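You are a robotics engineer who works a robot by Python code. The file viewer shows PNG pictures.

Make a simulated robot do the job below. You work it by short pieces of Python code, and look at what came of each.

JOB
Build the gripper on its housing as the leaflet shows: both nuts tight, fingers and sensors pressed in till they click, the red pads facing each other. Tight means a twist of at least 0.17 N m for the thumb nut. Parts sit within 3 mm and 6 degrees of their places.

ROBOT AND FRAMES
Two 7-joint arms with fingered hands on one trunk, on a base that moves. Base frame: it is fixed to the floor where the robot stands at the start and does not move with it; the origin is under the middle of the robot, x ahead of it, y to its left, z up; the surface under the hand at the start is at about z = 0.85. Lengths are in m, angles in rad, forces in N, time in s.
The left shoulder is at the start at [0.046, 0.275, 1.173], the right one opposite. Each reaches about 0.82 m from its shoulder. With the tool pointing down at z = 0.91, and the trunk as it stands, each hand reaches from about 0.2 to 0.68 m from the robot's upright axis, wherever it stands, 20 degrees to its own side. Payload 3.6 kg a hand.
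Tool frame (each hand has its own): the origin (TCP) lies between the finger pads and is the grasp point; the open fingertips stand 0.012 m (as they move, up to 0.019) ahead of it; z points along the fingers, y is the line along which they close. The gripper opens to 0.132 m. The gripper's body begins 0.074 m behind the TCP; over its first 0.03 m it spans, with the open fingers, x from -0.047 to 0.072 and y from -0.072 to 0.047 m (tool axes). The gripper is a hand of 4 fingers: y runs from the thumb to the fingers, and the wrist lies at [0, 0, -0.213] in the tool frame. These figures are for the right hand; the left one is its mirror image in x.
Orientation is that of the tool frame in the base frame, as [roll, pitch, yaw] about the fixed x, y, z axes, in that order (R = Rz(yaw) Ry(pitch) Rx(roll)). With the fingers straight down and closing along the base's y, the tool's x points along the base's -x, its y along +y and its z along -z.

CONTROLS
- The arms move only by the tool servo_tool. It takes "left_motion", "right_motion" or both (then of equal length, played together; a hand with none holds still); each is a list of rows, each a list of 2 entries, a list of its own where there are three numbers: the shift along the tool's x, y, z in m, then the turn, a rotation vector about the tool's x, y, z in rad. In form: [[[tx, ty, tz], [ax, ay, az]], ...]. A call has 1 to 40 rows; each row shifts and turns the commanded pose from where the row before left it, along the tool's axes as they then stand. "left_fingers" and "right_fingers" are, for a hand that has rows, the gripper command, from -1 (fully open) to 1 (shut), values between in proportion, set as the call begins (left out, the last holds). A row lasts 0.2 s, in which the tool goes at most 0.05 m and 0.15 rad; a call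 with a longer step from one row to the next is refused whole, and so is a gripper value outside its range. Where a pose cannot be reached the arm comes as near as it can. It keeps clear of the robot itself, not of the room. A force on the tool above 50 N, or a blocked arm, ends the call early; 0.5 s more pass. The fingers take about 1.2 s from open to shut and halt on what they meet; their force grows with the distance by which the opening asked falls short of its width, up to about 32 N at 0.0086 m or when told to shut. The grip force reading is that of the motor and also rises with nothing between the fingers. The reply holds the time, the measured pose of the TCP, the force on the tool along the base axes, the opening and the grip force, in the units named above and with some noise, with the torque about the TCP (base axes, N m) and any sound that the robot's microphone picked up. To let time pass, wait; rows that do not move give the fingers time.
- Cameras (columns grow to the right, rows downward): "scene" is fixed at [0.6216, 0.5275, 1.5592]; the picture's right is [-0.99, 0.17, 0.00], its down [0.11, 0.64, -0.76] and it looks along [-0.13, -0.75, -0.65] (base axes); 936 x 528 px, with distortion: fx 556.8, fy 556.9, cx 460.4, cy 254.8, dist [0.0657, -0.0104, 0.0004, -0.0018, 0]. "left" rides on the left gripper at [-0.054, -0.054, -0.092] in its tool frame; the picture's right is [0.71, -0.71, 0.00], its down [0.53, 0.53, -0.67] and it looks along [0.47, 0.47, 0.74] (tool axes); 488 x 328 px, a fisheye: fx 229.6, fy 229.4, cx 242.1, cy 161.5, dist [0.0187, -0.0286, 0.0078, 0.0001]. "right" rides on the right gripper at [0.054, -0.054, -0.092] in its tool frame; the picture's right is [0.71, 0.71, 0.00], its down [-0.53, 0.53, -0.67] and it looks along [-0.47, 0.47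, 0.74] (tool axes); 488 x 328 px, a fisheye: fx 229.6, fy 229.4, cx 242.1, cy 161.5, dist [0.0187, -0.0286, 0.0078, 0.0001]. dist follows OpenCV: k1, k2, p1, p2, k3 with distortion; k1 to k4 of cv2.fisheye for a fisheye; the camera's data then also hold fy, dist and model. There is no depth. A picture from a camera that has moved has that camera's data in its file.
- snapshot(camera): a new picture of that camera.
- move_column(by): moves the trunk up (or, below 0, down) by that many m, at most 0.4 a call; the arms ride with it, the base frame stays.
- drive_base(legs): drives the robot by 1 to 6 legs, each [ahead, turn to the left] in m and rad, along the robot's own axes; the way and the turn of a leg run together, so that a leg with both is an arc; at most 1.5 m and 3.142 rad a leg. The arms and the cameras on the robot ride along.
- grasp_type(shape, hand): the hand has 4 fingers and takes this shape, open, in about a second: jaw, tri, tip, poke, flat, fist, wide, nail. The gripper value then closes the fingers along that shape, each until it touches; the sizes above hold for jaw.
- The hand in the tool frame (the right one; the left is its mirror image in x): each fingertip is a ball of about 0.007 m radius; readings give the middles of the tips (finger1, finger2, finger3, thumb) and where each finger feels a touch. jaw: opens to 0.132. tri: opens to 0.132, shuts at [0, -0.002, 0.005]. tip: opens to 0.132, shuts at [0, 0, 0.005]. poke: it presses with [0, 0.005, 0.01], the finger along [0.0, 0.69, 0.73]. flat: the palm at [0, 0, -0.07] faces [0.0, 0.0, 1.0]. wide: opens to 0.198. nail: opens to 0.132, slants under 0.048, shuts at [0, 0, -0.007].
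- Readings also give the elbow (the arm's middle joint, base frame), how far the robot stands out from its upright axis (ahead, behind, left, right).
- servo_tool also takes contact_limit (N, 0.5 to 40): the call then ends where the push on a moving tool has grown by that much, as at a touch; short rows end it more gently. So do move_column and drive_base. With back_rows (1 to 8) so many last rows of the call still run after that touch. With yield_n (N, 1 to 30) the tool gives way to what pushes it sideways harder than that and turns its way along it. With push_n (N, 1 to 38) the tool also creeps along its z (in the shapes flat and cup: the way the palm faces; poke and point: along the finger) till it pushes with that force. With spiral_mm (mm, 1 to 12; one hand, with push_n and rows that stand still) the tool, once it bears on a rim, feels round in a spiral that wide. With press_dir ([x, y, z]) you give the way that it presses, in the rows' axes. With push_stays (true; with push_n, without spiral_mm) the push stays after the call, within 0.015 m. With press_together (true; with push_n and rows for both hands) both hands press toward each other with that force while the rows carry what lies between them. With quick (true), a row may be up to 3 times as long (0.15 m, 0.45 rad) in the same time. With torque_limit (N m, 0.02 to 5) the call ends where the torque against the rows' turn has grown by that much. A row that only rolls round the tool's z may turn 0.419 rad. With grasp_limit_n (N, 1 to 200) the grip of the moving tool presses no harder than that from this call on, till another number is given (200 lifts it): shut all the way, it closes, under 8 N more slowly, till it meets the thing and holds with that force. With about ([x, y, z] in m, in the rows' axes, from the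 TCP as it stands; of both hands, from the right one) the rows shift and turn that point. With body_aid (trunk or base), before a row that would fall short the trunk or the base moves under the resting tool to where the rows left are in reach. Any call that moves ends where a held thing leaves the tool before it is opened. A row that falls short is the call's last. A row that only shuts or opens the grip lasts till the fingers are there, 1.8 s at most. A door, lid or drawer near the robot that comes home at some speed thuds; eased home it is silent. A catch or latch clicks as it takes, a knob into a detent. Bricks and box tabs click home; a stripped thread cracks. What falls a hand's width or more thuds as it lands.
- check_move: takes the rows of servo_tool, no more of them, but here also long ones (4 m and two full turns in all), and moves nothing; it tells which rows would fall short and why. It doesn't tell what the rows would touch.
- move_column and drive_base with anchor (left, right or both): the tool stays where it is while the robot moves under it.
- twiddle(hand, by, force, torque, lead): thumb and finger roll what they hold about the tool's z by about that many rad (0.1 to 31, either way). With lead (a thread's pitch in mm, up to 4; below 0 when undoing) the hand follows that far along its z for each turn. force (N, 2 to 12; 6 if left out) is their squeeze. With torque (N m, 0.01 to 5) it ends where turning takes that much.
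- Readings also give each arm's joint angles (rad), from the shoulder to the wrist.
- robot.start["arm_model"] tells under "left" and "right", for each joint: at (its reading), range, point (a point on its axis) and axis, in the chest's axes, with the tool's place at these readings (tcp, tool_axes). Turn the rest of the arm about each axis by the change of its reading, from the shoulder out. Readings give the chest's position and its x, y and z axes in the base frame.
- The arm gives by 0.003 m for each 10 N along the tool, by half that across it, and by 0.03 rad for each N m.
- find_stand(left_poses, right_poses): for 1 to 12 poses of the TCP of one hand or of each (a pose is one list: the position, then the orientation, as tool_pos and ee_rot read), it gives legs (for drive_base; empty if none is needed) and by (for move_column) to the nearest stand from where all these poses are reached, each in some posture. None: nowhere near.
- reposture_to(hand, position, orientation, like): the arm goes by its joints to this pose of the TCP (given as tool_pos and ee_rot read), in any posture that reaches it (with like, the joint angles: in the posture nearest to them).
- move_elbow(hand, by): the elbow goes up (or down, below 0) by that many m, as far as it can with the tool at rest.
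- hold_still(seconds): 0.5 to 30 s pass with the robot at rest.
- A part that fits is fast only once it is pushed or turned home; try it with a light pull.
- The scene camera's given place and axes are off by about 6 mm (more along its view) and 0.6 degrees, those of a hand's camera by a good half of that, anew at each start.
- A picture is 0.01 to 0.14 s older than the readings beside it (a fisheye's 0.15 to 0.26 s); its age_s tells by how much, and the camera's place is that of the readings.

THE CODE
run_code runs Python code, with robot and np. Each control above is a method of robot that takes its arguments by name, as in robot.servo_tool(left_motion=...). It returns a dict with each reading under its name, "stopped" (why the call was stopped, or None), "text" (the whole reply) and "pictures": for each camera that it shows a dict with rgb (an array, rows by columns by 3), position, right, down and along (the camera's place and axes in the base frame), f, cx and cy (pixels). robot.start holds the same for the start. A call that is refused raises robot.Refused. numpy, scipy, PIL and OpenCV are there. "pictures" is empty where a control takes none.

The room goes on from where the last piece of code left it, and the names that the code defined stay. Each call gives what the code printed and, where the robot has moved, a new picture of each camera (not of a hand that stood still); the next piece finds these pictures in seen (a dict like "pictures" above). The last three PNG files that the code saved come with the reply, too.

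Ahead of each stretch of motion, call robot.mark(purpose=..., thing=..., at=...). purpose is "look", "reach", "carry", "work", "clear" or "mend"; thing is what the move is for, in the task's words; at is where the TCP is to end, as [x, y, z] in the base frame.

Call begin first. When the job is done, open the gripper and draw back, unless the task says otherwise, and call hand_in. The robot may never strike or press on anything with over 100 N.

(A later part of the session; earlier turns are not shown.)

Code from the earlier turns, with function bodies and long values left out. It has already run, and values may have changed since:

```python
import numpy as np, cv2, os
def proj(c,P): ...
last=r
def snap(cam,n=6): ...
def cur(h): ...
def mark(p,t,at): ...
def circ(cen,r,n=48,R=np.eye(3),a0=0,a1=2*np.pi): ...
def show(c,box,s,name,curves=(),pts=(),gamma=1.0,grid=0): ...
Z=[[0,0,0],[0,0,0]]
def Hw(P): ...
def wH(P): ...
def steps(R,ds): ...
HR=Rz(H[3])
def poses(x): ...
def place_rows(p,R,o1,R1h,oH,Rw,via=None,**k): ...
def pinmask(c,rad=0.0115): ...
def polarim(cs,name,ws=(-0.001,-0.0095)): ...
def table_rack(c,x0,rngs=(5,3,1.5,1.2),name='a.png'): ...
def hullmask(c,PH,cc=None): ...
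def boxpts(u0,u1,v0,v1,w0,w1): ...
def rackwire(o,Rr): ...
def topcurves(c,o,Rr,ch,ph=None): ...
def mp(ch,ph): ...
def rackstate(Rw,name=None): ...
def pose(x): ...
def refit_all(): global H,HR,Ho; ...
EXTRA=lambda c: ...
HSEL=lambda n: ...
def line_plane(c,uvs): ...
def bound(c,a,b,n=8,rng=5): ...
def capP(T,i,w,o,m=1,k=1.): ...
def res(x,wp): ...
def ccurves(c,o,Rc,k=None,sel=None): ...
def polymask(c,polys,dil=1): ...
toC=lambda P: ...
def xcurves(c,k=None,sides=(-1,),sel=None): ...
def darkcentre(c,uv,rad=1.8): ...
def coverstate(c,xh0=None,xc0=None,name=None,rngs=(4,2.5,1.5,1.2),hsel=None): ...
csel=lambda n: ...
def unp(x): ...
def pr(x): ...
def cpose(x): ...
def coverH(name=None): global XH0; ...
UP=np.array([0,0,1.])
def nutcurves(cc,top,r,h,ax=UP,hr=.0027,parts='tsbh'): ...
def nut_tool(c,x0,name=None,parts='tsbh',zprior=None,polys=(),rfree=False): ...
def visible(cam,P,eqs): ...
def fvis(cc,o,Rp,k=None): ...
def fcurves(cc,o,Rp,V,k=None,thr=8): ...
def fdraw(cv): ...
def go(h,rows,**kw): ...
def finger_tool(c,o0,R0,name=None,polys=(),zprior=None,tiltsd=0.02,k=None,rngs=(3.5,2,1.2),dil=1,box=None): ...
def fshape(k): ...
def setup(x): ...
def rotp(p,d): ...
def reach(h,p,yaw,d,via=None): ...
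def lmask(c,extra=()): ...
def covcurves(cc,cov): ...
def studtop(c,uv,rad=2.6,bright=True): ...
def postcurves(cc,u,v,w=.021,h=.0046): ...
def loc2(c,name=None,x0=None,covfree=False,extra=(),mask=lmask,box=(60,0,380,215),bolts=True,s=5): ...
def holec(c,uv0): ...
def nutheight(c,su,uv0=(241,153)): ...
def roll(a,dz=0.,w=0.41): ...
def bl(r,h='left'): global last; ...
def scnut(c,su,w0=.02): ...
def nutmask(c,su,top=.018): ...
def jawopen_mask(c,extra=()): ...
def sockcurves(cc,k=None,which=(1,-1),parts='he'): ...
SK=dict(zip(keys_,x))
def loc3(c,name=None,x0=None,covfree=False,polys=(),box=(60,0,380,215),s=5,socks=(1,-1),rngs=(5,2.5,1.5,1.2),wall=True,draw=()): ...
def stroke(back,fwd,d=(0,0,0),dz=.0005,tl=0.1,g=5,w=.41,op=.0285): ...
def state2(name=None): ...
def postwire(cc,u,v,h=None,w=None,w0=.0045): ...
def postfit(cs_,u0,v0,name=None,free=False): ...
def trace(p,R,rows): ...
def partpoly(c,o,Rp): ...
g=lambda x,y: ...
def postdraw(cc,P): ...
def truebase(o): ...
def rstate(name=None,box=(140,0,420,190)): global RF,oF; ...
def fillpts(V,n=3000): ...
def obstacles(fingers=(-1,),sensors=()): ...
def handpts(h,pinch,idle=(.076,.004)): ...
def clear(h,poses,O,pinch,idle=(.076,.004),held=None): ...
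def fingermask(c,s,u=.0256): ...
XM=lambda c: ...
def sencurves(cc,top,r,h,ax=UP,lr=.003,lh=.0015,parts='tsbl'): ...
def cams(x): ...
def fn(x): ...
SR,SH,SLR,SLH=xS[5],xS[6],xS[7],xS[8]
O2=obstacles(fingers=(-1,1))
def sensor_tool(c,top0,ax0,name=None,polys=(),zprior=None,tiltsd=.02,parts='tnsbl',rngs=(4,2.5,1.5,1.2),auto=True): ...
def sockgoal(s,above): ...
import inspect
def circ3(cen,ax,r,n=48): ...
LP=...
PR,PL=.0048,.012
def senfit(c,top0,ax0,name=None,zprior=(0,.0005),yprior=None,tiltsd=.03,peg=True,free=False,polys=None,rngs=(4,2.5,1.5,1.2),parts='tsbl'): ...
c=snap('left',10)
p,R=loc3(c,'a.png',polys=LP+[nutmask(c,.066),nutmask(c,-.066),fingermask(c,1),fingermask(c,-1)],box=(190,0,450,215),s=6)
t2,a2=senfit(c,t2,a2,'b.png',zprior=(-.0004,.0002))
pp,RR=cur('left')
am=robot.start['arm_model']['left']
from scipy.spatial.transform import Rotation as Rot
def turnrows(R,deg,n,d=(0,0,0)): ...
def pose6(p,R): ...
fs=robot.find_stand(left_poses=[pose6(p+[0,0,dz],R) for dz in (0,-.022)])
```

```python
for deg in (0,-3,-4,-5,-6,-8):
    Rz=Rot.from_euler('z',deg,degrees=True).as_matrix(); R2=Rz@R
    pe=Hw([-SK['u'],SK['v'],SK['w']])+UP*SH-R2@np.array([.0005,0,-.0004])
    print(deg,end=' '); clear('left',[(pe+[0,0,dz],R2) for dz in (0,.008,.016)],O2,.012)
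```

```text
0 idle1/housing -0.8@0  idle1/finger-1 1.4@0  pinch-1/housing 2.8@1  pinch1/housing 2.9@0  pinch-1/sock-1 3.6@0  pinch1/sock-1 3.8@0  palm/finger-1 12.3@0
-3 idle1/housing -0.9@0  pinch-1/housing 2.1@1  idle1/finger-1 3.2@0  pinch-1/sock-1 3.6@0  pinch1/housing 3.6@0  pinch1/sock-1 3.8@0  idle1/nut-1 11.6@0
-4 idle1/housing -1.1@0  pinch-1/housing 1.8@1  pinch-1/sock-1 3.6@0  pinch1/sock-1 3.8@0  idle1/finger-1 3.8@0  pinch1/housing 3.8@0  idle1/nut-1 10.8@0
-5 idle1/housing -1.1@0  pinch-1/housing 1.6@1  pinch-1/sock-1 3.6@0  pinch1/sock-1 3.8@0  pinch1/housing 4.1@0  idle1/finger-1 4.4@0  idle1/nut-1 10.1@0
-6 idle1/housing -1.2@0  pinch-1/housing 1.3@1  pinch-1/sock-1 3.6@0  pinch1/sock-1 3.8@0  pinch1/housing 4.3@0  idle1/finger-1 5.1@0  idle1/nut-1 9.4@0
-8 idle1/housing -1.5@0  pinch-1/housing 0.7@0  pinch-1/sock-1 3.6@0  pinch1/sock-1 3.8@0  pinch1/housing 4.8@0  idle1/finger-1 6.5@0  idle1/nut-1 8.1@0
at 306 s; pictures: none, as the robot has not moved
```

```python
tipT=t2-a2*(SH+PL); tipw=p+R@tipT
Rz=Rot.from_euler('z',-4,degrees=True).as_matrix(); R2=Rz@R
goal=Hw([-SK['u'],SK['v'],SK['w']+.0015]); p2=goal-R2@tipT; print(np.round(HR.T@(p2-p)*1000,2))
rw,_=turnrows(R,-4,3,p2-p)
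mark('carry','sensor',p2)
r=go('left',rw+[Z,Z],contact_limit=3); bl(r)
def senlook(s=-1,zp=-.0004,box=(190,0,450,215),name='a.png'):
    global c,p,R,t2,a2
    c=snap('left',10)
    p,R=loc3(c,name,polys=LP+[nutmask(c,.066),nutmask(c,-.066),fingermask(c,1),fingermask(c,-1)],box=box,s=6)
    t2,a2=senfit(c,t2,a2,'b.png',zprior=(zp,.0002))
    tip=p+R@(t2-a2*(SH+PL)); print('  tip in H',np.round(wH(tip)*1000,2),'top in H',np.round(wH(p+R@t2)*1000,2),'axis H',np.round(HR.T@R@a2,3))
senlook(); c_s1c=c
```

```text
[-0.32 -0.43 -4.08]
t 307.2 stopped: None | tool_pos=[0.3947, -0.2577, 0.9276] wrist_force=[-0.1, -0.2, 2.3] moment=[0.0, -0.02, 0.0] width=0.0105 gripper_force=9.2 joint angles=[2.117, 0.195, -1.777, 1.808, -1.281, 0.909, 2.946]
   > left_touch: [-, [-0.0006, 0.0083, 0.0052], -, [-0.0001, -0.0073, 0.0047]]
   > left joints allow a turn about the tool's z of: [5.934, 0.0]
   pose [ 0.3956 -0.2574  0.9274] yaw 334.55 z [ 0.076  -0.0438 -0.9961] tips [[-0.0757, -0.0003, 0.0043], [-0.0001, 0.0116, 0.0048], [0.0741, -0.0006, 0.004], [-0.0001, -0.0124, 0.0049]]
t 307.2 stop: None | pos [0.3947, -0.2577, 0.9276] F [-0.1, -0.2, 2.3] M [0.0, -0.02, 0.0] w 0.0105 g 9.2 j7 2.946
   > left_touch: [-, [-0.0006, 0.0083, 0.0052], -, [-0.0001, -0.0073, 0.0047]]
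Traceback (most recent call last):
  File "code147", line 14, in loc3
    x,sd,T=fit(fn,x0,rngs=rngs,prior=lambda x:np.r_[x[:3]/0.002,x[3:6]/0.0012,(x[6:]-COV)/pc],verbose=True); cc,p,R=posed(c,x[:6]); c['cal'],c['p'],c['R'],c['x']=cc,p,R,x
           ~~~^^^^^^^^^^^^^^^^^^^^^^^^^^^^^^^^^^^^^^^^^^^^^^^^^^^^^^^^^^^^^^^^^^^^^^^^^^^^^^^^^^^^^^^^^^^^^
  File "code26", line 9, in fit
    for c,uv,o in fn(x):
                  ~~^^^
  File "code147", line 12, in fn
    return [(c,uv,o) for n,uv,o in covcurves(cc,x[6:])]+[(cw,uv,dict(o,thr=4)) for n,uv,o in (xcurves(cc,sides=(side,)) if wall and abs(cl[1])>.035 else [])]+[(ck,uv,o) for n,uv,o in sockcurves(cc,which=socks)]
                                   ~~~~~~~~~^^^^^^^^^^
  File "code123", line 2, in covcurves
    o=Hw([cov[0],cov[1],.004]); Rc=HR@Rz(cov[2]); cl=Rc.T@(cc['position']-o); out=[]; a,b=CP['ca'],CP['cb']; RB_=dict(mode=(1,0,-.6),thr=8)
                                      ~~^^^^^^^^
TypeError: 'numpy.ndarray' object is not callable
at 307 s; pictures: scene, left
```

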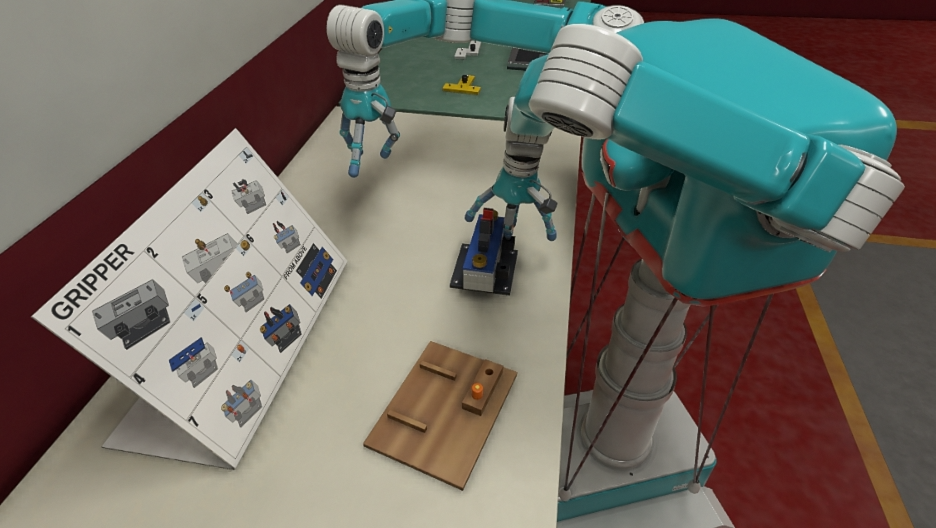

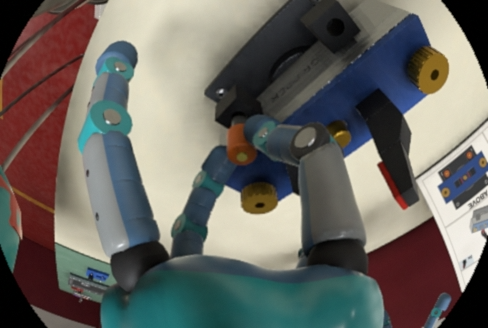

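```python
def Rz(a): return np.array([[np.cos(a),-np.sin(a),0],[np.sin(a),np.cos(a),0],[0,0,1.]])
print([l for l in last['text'].split('\n') if 'mean force' in l])
senlook(); c_s1c=c
show(c,(210,80,270,150),16,'c.png',curves=[proj(c['cal'],Hw(circ((-SK['u'],SK['v'],SK['w']),.0051,48)))],gamma=.5)
```

```text
['left_mean force: [-0.25, 0.61, 1.93]', 'right_mean force: [-0.07, -0.37, 0.08]']
n 133 median|r| 0.22 rms 0.47
corr [ 0.65 -0.33 -0.05 -1.63 -0.14  1.09  0.2   0.2  -9.  ] sd [0.07 0.06 0.09] 
 tcp in H [-40.8   37.19  13.15] z in H [-0.0148 -0.0874 -0.9961] yaw 334.62
n 55 median|r| 0.3 rms 0.51
top [ 1.08  0.04 -0.53] pinch [ 0.47 -0.03  5.  ] tip [-2.18 -0.3  29.01] up [ 0.11   0.011 -0.994] peg [ 4.8 12. ] sd [0.16 0.16 0.19 5.57 5.61 0.01 0.01]
  tip in H [-40.78  36.8  -15.94] top in H [-40.91  36.17  13.77] axis H [-0.005 -0.021  1.   ]
at 307 s; pictures: a.png, b.png, c.png
```

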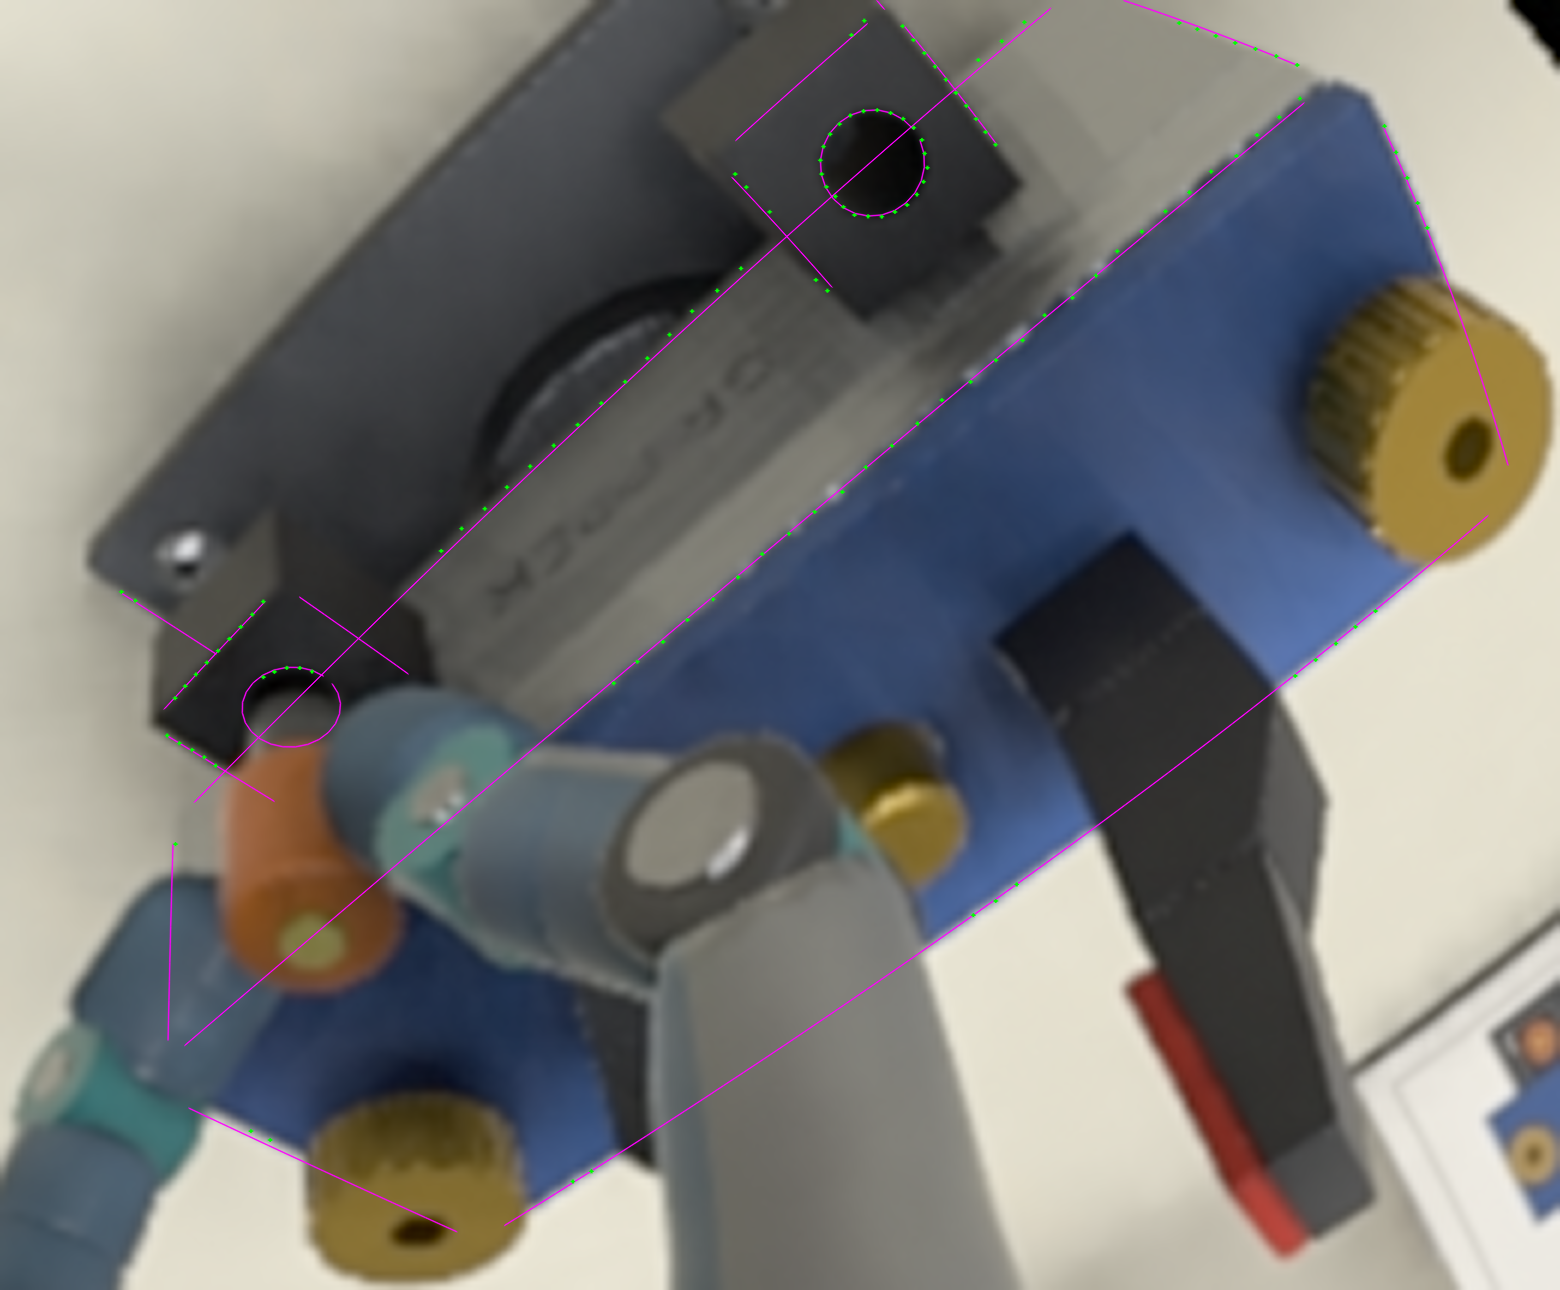

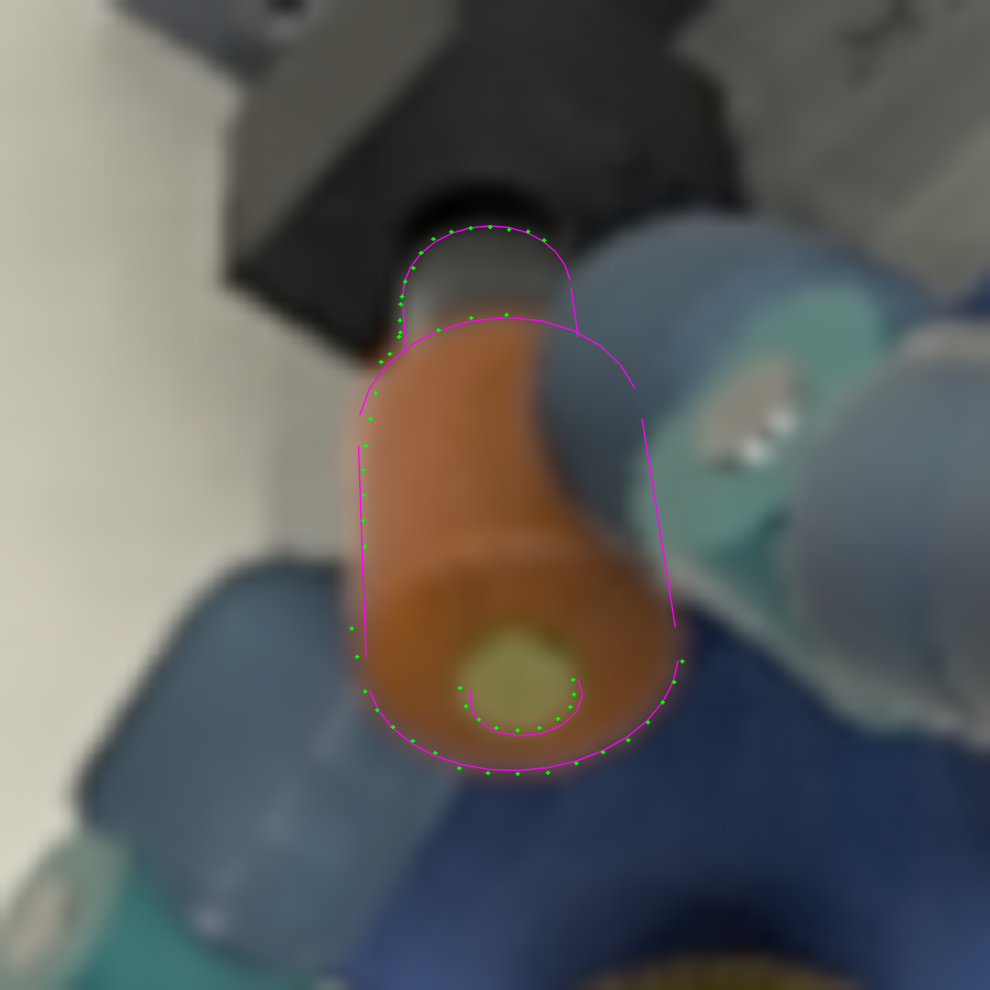

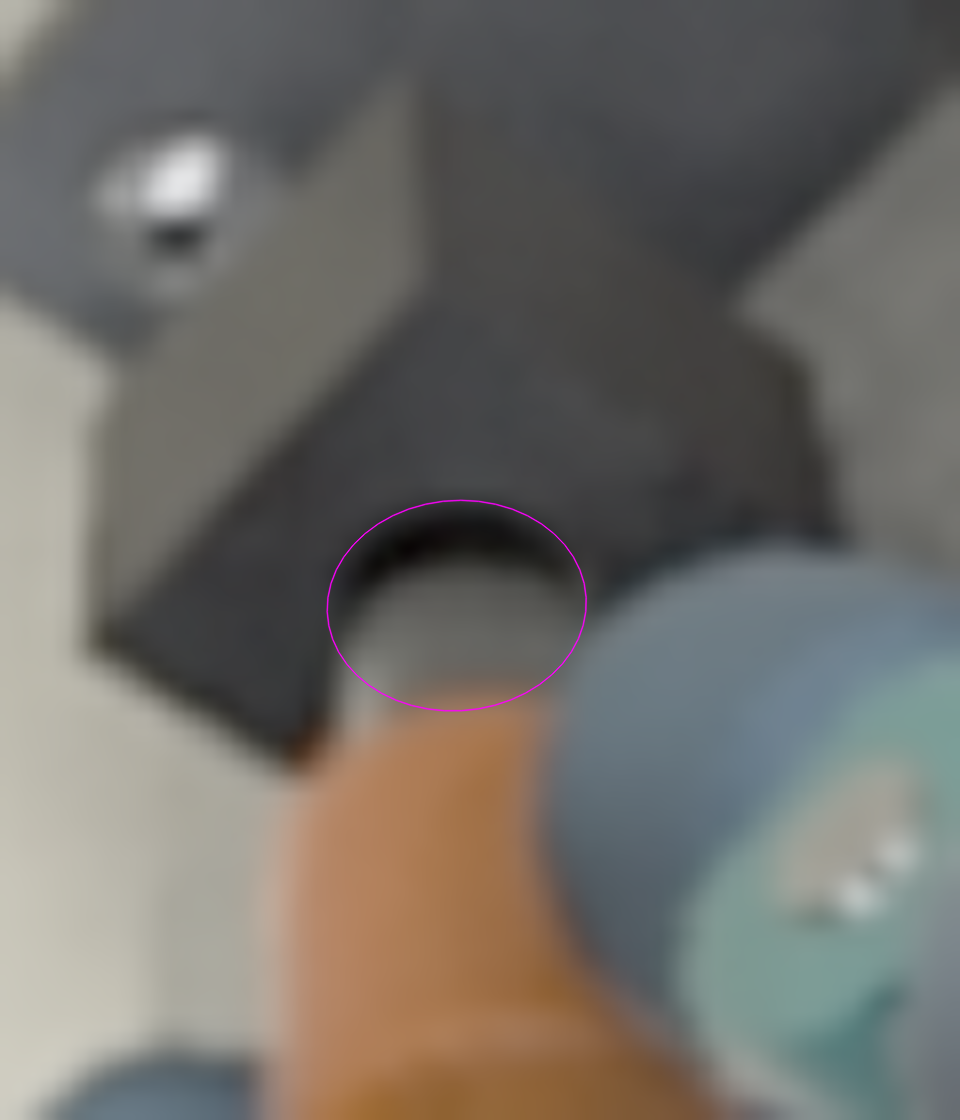

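```python
for zp,L in ((.0005,.012),(.0005,.0125),(.001,.012),(.0015,.012),(0,.013),(0,.014)):
    PL=L; tt,aa=senfit(c,t2,a2,None,zprior=(zp,.0001))
    tip=p+R@(tt-aa*(SH+PL)); print('  >>',zp,L,'tip in H',np.round(wH(tip)*1000,2),'top in H',np.round(wH(p+R@tt)*1000,2),'axis H',np.round(HR.T@R@aa,3))
PL=.012
```

```text
n 55 median|r| 0.32 rms 0.53
top [1.8  0.73 0.45] pinch [1.24 0.63 5.  ] tip [-1.85  0.09 29.94] up [ 0.123  0.022 -0.992] peg [ 4.8 12. ] sd [0.12 0.12 0.1  5.49 5.61 0.01 0.01]
  >> 0.0005 0.012 tip in H [-41.2   36.42 -16.83] top in H [-41.67  35.41  12.87] axis H [-0.016 -0.034  0.999]
n 54 median|r| 0.28 rms 0.49
top [1.77 0.71 0.46] pinch [1.26 0.65 5.  ] tip [-1.61  0.35 30.49] up [ 0.112  0.012 -0.994] peg [ 4.8 12.5] sd [0.12 0.12 0.1  5.24 5.45 0.01 0.01]
  >> 0.0005 0.0125 tip in H [-41.48  36.15 -17.35] top in H [-41.64  35.44  12.86] axis H [-0.005 -0.023  1.   ]
n 55 median|r| 0.34 rms 0.55
top [2.17 1.1  0.95] pinch [1.64 0.99 5.  ] tip [-1.69  0.3  30.41] up [ 0.13   0.027 -0.991] peg [ 4.8 12. ] sd [0.12 0.12 0.1  5.66 5.76 0.01 0.01]
  >> 0.001 0.012 tip in H [-41.43  36.23 -17.28] top in H [-42.07  35.03  12.41] axis H [-0.022 -0.04   0.999]
n 55 median|r| 0.32 rms 0.59
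top [2.55 1.47 1.45] pinch [2.06 1.36 5.  ] tip [-1.53  0.5  30.87] up [ 0.137  0.033 -0.99 ] peg [ 4.8 12. ] sd [0.12 0.12 0.1  5.84 5.92 0.01 0.01]
  >> 0.0015 0.012 tip in H [-41.65  36.04 -17.72] top in H [-42.48  34.64  11.95] axis H [-0.028 -0.047  0.998]
n 53 median|r| 0.26 rms 0.45
top [ 1.34  0.34 -0.03] pinch [0.87 0.35 5.  ] tip [-1.54  0.39 30.55] up [ 0.094 -0.002 -0.996] peg [ 4.8 13. ] sd [0.11 0.11 0.1  4.92 5.19 0.01 0.01]
  >> 0 0.013 tip in H [-41.54  36.08 -17.41] top in H [-41.24  35.88  13.3 ] axis H [ 0.01  -0.006  1.   ]
n 53 median|r| 0.23 rms 0.47
top [ 1.26  0.28 -0.02] pinch [0.88 0.38 5.  ] tip [-1.1   0.91 31.61] up [ 0.074 -0.02  -0.997] peg [ 4.8 14. ] sd [0.11 0.11 0.1  4.58 4.95 0.01 0.01]
  >> 0 0.014 tip in H [-42.09  35.58 -18.42] top in H [-41.18  35.96  13.28] axis H [0.029 0.012 1.   ]
at 307 s; pictures: none, as the robot has not moved
```

```python
PL=.0135
d=np.array([.0016,.0019,0])
mark('carry','sensor',p+HR@d)
r=go('left',steps(R,[HR@(d*.2+[0,0,.0012]),HR@(d*.8+[0,0,.0003])])+[Z,Z,Z]); bl(r)
print([l for l in last['text'].split('\n') if 'left_mean force' in l])
senlook(zp=0); c_s1d=c
show(c,(210,80,270,150),16,'c.png',curves=[proj(c['cal'],Hw(circ((-SK['u'],SK['v'],SK['w']),.0051,48)))],gamma=.5)
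```

```text
t 308.3 stopped: None | tool_pos=[0.3946, -0.255, 0.9289] wrist_force=[0.7, 0.2, -0.9] moment=[0.02, 0.01, 0.03] width=0.0105 gripper_force=9.0 joint angles=[2.121, 0.204, -1.777, 1.82, -1.283, 0.906, 2.951]
   > left_touch: [-, [-0.0002, 0.0075, 0.0054], -, [-0.0004, -0.0082, 0.0048]]
   > left joints allow a turn about the tool's z of: [5.934, 0.0]
   pose [ 0.3932 -0.2549  0.9285] yaw 334.61 z [ 0.0763 -0.0444 -0.9961] tips [[-0.0757, -0.0003, 0.0043], [-0.0001, 0.0116, 0.0048], [0.0741, -0.0006, 0.004], [-0.0001, -0.0124, 0.0049]]
t 308.3 stop: None | pos [0.3946, -0.255, 0.9289] F [0.7, 0.2, -0.9] M [0.02, 0.01, 0.03] w 0.0105 g 9.0 j7 2.951
   > left_touch: [-, [-0.0002, 0.0075, 0.0054], -, [-0.0004, -0.0082, 0.0048]]
['left_mean force: [0.31, -0.1, 0.23]']
n 133 median|r| 0.2 rms 0.49
corr [ 1.57  0.15 -0.29 -1.53  0.04  1.65  0.2   0.2  -9.  ] sd [0.08 0.06 0.1 ] 
 tcp in H [-38.58  39.64  14.07] z in H [-0.0151 -0.0877 -0.996 ] yaw 334.72
n 54 median|r| 0.26 rms 0.51
top [ 1.11 -0.15 -0.15] pinch [0.63 0.05 5.  ] tip [-1.76  1.05 30.92] up [ 0.092 -0.038 -0.995] peg [ 4.8 13.5] sd [0.16 0.16 0.19 5.13 5.32 0.01 0.01]
  tip in H [-39.98  38.75 -16.87] top in H [-38.51  38.54  14.32] axis H [ 0.047 -0.007  0.999]
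at 308 s; pictures: scene, a.png, b.png, c.png
```

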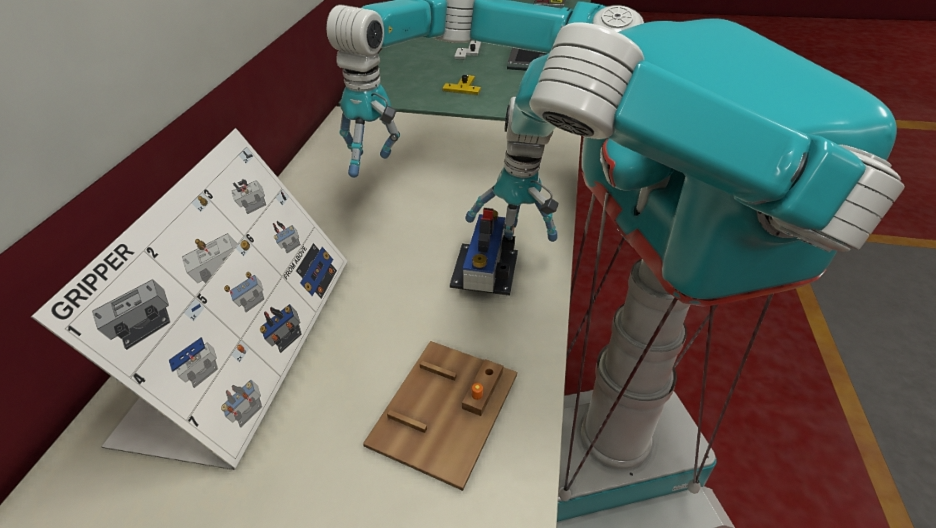

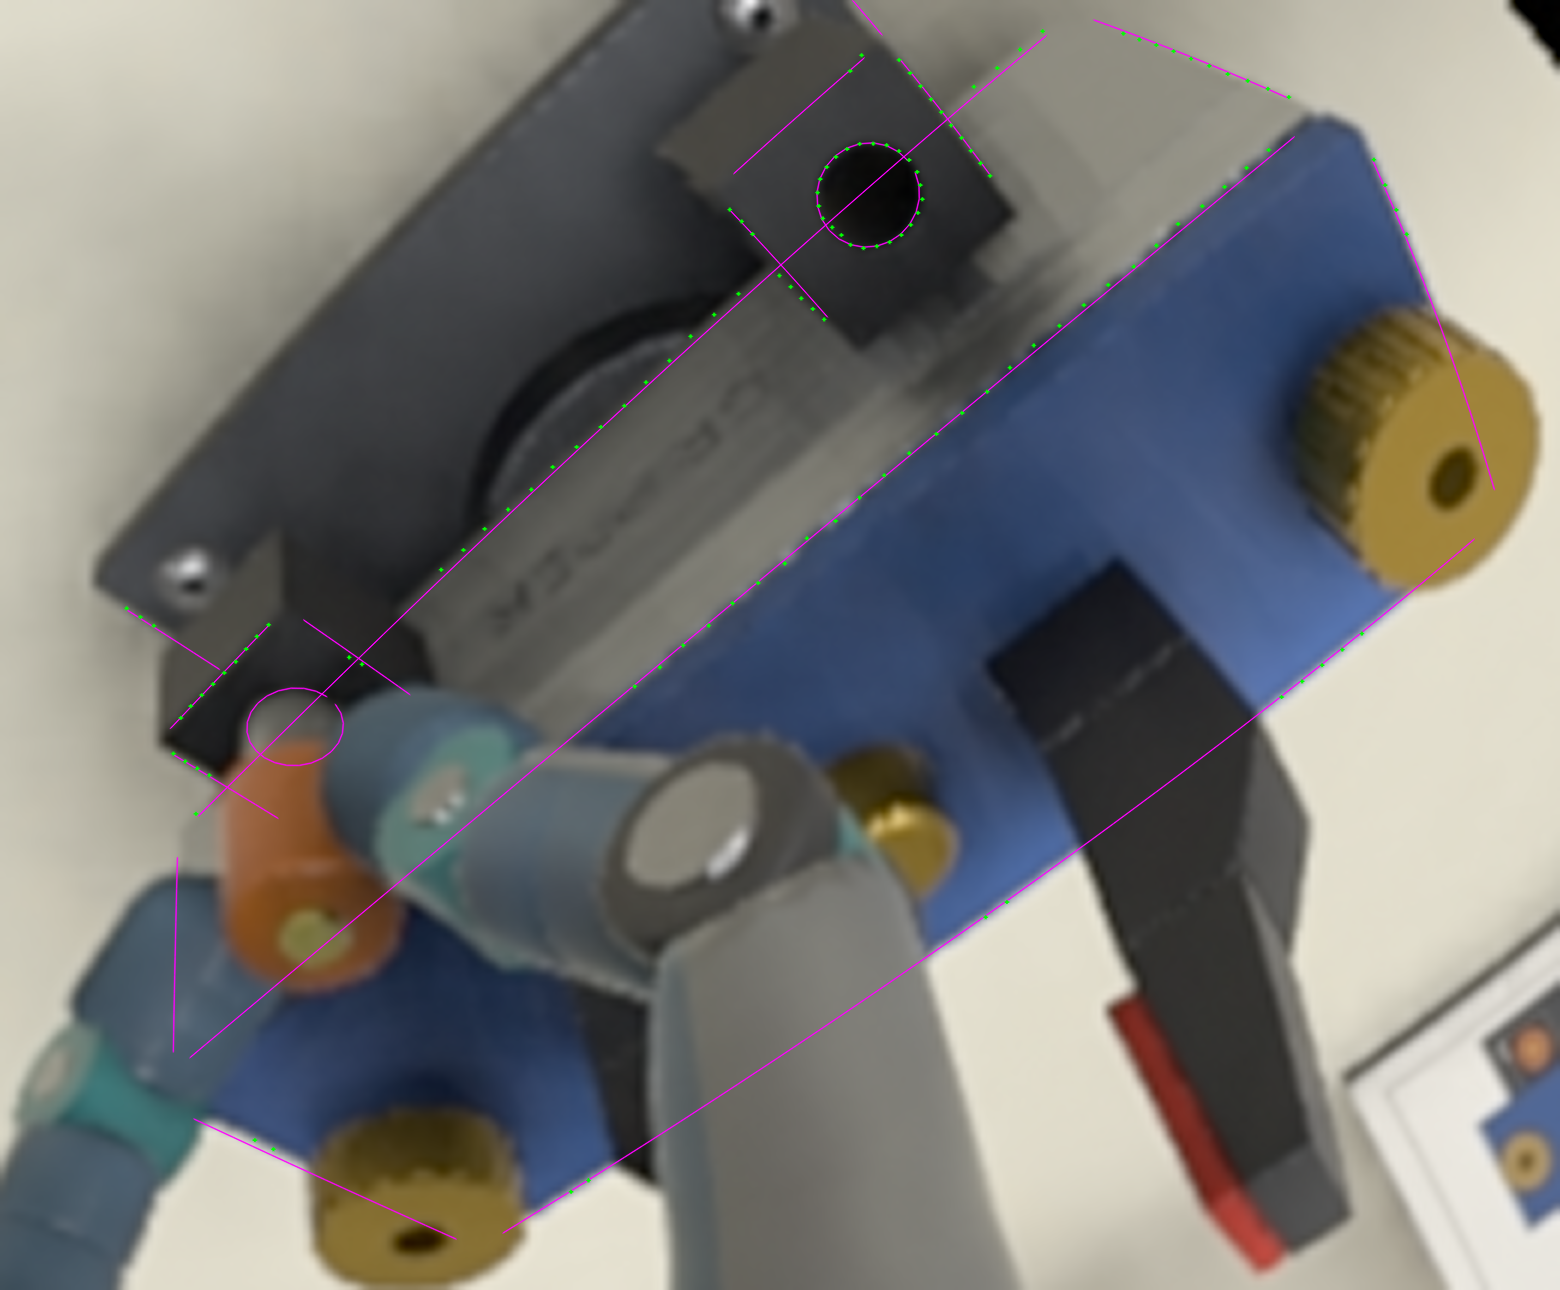

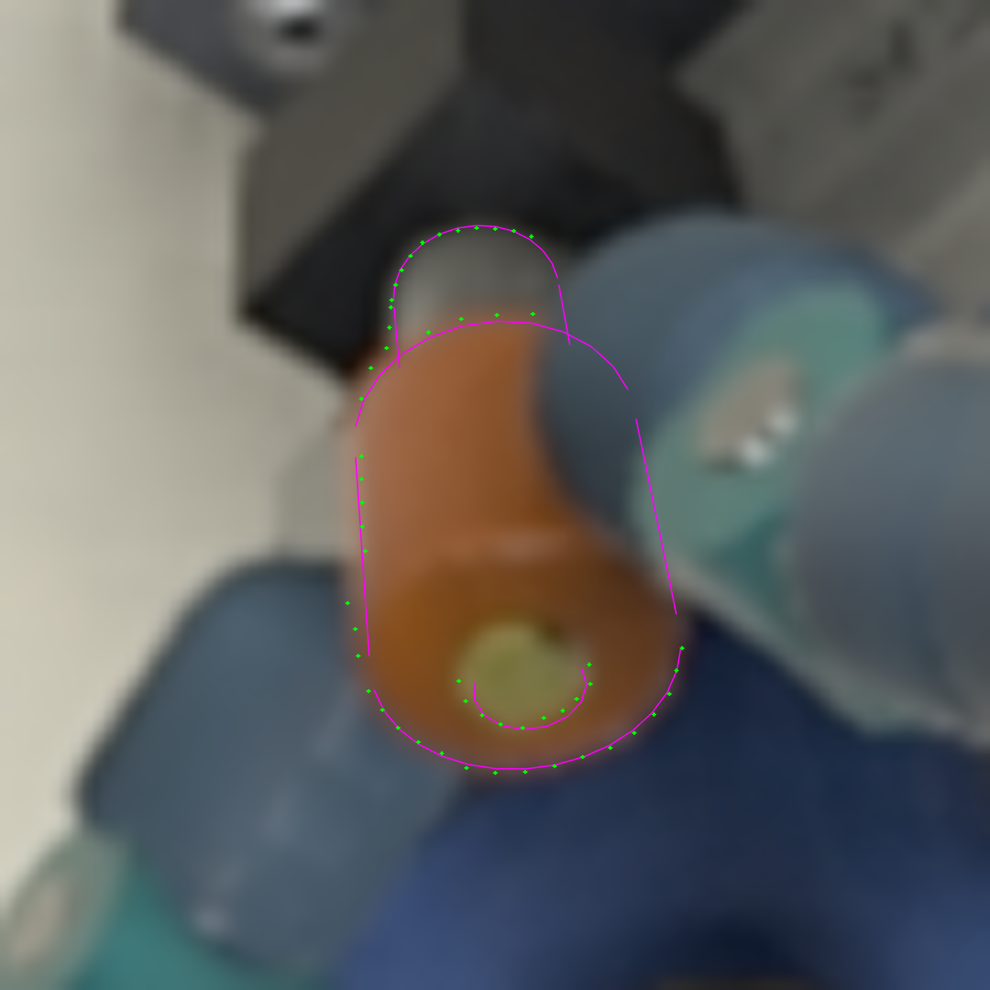

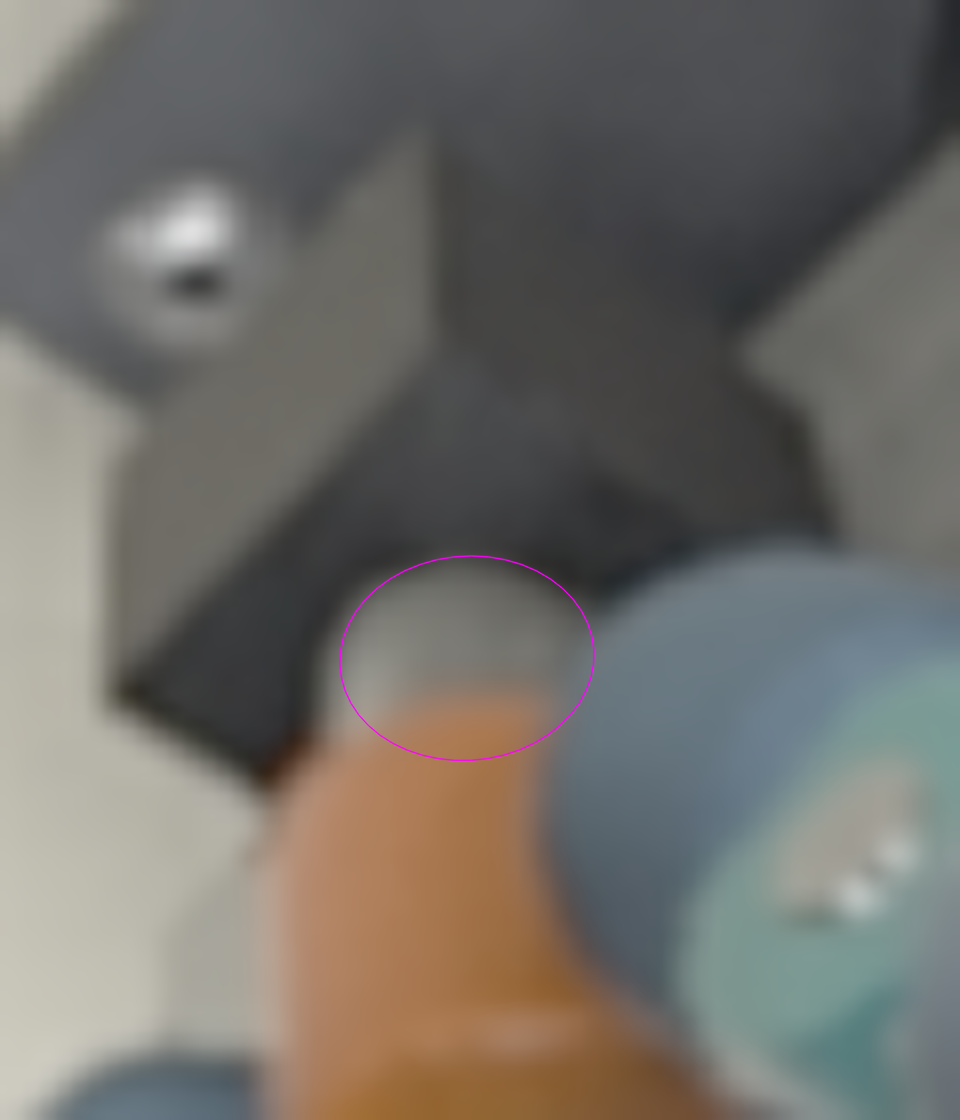

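```python
mark('work','sensor',sockgoal(-1,0))
r=go('left',steps(R,[HR@np.array(d) for d in ([0,-.0007,-.0003],[0,0,-.001],[0,0,-.001],[0,0,-.0015],[0,0,-.0015],[0,0,-.0015])])+[Z,Z],contact_limit=2.5); bl(r)
print([l for l in last['text'].split('\n') if 'left_mean force' in l])
senlook(zp=0,name=None); c_s1e=c
show(c,(210,80,270,150),16,'c.png',curves=[proj(c['cal'],Hw(circ((-SK['u'],SK['v'],SK['w']),.0051,48)))],gamma=.5)
```

```text
t 309.8 stopped: stopped in row 5 (left hand): the force on the tool changed by as much as was asked; the commanded pose now lies on the row's line, as far along as the tool got | tool_pos=[0.3941, -0.2558, 0.9254] wrist_force=[-0.3, -0.9, -1.3] moment=[-0.04, 0.03, 0.0] width=0.0112 gripper_force=9.0 joint angles=[2.117, 0.201, -1.782, 1.82, -1.29, 0.901, 2.955]
   > left_touch: [-, [0.0001, 0.0078, 0.0051], -, [0.0002, -0.0069, 0.0049]]
   > left joints allow a turn about the tool's z of: [5.934, 0.0]
   > stopped in row 5 (left hand): the force on the tool changed by as much as was asked; the commanded pose now lies on the row's line, as far along as the tool got
   pose [ 0.3952 -0.2562  0.9252] yaw 334.56 z [ 0.0746 -0.0442 -0.9962] tips [[-0.0757, -0.0003, 0.0043], [-0.0001, 0.0116, 0.0048], [0.0741, -0.0006, 0.004], [0.0005, -0.0112, 0.0041]]
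t 309.8 stop: stopped in row 5 (left hand): the force on the tool changed by as much as was asked; the commanded pose now lies on the row's line, as far along as the tool got | pos [0.3941, -0.2558, 0.9254] F [-0.3, -0.9, -1.3] M [-0.04, 0.03, 0.0] w 0.0112 g 9.0 j7 2.955
   > left_touch: [-, [0.0001, 0.0078, 0.0051], -, [0.0002, -0.0069, 0.0049]]
[]
n 135 median|r| 0.23 rms 0.54
corr [-0.46  1.57  0.06 -1.4   0.12  2.44  0.2   0.2  -9.  ] sd [0.07 0.06 0.1 ] 
 tcp in H [-38.45  39.63  11.15] z in H [-0.0154 -0.0859 -0.9962] yaw 334.71
n 55 median|r| 0.32 rms 0.64
top [ 0.9  -0.04 -0.08] pinch [0.71 0.29 5.  ] tip [-0.29  1.94 31.05] up [ 0.038 -0.063 -0.997] peg [ 4.8 13.5] sd [0.16 0.17 0.19 4.93 4.98 0.01 0.01]
  tip in H [-40.84  37.39 -19.79] top in H [-38.48  38.73  11.31] axis H [0.076 0.043 0.996]
at 310 s; pictures: scene, b.png, c.png
```

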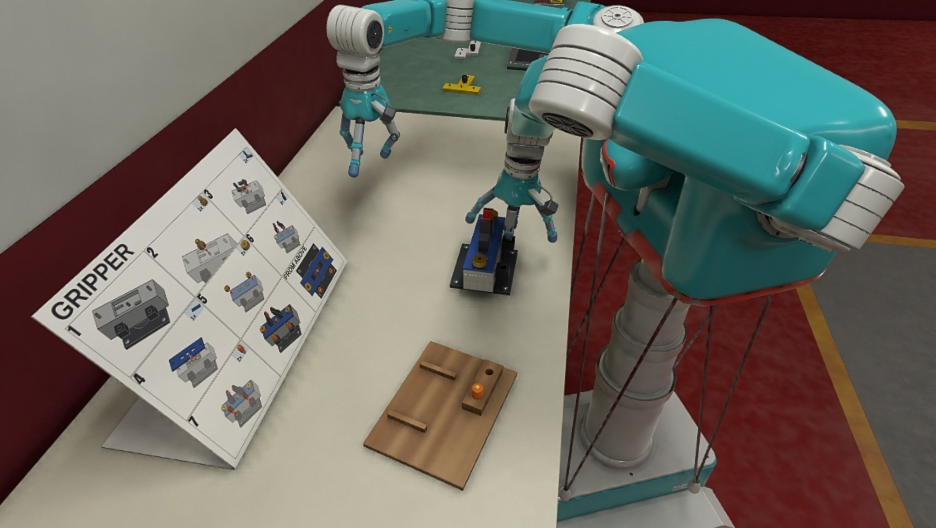

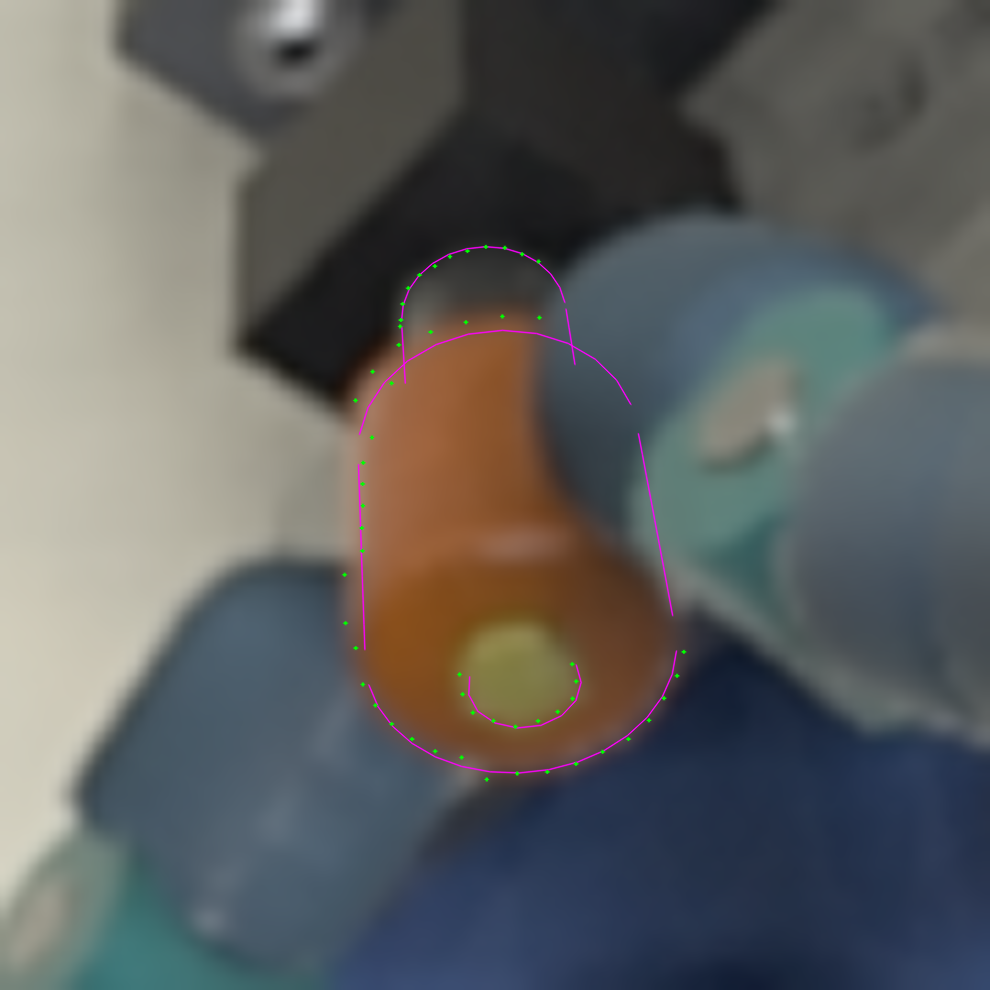

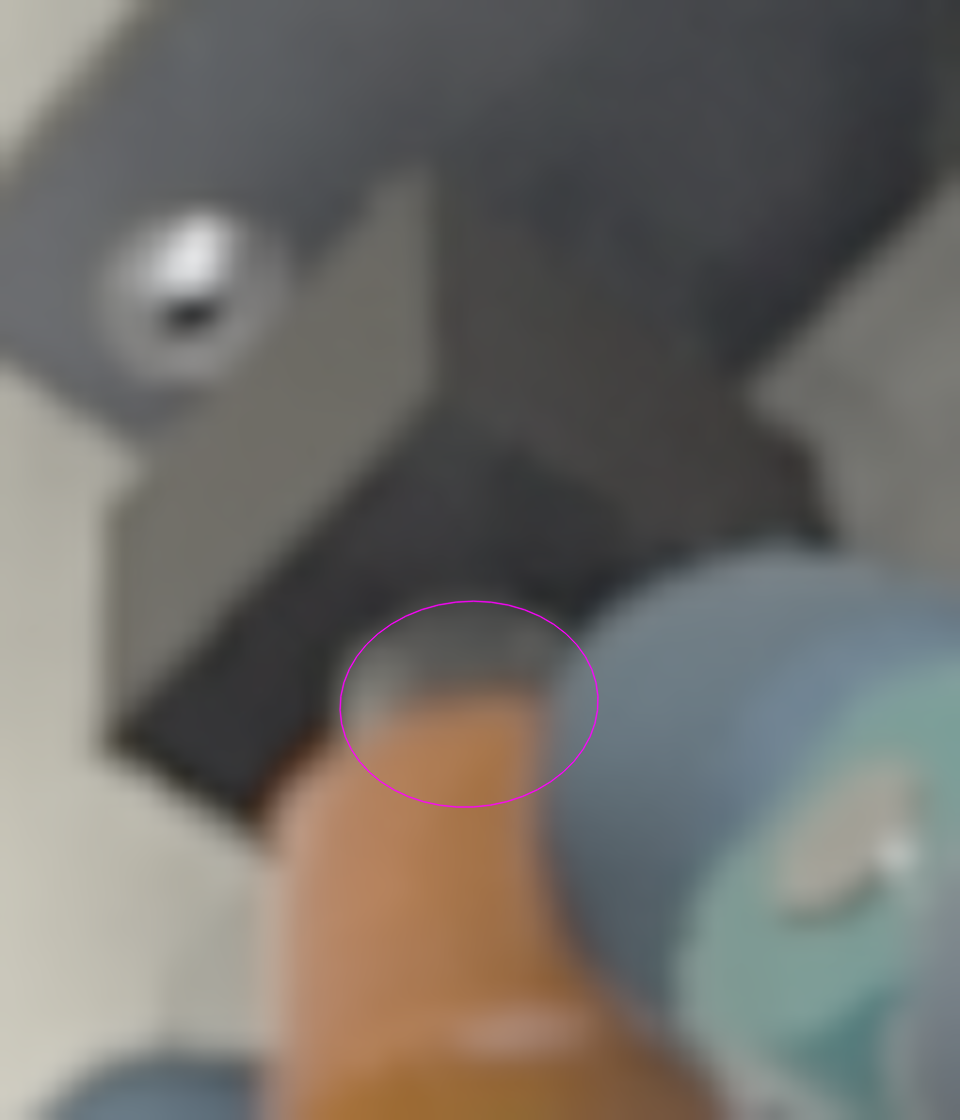

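```python
r=go('left',steps(R,[HR@np.array(d) for d in ([-.0008,-.0005,-.0003],[-.0005,-.0003,-.001],[0,0,-.0015],[0,0,-.002],[0,0,-.002],[0,0,-.002],[0,0,-.0015],[0,0,-.0015])])+[Z,Z],contact_limit=4,grasp_limit_n=12); bl(r)
print([l for l in last['text'].split('\n') if 'left_mean force' in l])
def senlook2(box=(190,0,450,215),name='a.png',zp=0):
    global c,p,R,t2,a2
    c=snap('left',10)
    p,R=loc3(c,name,polys=LP+[nutmask(c,.066),nutmask(c,-.066),fingermask(c,1),fingermask(c,-1)],box=box,s=6)
    t2,a2=senfit(c,t2,R.T@UP,'b.png',zprior=(zp,.0004),peg=False,tiltsd=.01)
    print('top in H',np.round(wH(p+R@t2)*1000,2),'axis H',np.round(HR.T@R@a2,3))
senlook2(); c_s1f=c
```

```text
t 311.9 stopped: None | tool_pos=[0.3946, -0.2561, 0.9147] wrist_force=[-0.3, 1.0, 1.3] moment=[0.0, -0.02, 0.01] width=0.0109 gripper_force=12.2 joint angles=[2.079, 0.182, -1.785, 1.808, -1.333, 0.906, 2.976]
   > left_touch: [-, [0.0004, 0.0075, 0.0046], -, [-0.0002, -0.0071, 0.005]]
   > left joints allow a turn about the tool's z of: [5.934, 0.0]
   pose [ 0.3945 -0.2567  0.9155] yaw 334.55 z [ 0.0749 -0.0442 -0.9962] tips [[-0.0757, -0.0003, 0.0043], [-0.0001, 0.0116, 0.0048], [0.0741, -0.0006, 0.004], [0.0005, -0.0112, 0.0041]]
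t 311.9 stop: None | pos [0.3946, -0.2561, 0.9147] F [-0.3, 1.0, 1.3] M [0.0, -0.02, 0.01] w 0.0109 g 12.2 j7 2.976
   > left_touch: [-, [0.0004, 0.0075, 0.0046], -, [-0.0002, -0.0071, 0.005]]
['left_mean force: [0.19, 0.22, 1.12]']
n 129 median|r| 0.21 rms 0.55
corr [ 0.41  0.68 -0.98 -1.65  0.99  1.91  0.2   0.2  -9.  ] sd [0.08 0.05 0.09] 
 tcp in H [-39.72  39.03   0.42] z in H [-0.0159 -0.0855 -0.9962] yaw 334.67
n 44 median|r| 0.2 rms 0.33
top [ 0.58  0.39 -0.66] pinch [0.01 0.42 5.  ] tip [-2.54  0.52 30.4 ] up [ 0.1   -0.004 -0.995] peg [ 4.8 13.5] sd [0.2  0.21 0.29 7.71 8.06 0.01 0.01]
top in H [-40.14  38.54   1.13] axis H [ 0.013 -0.015  1.   ]
at 312 s; pictures: scene, left, a.png, b.png
```

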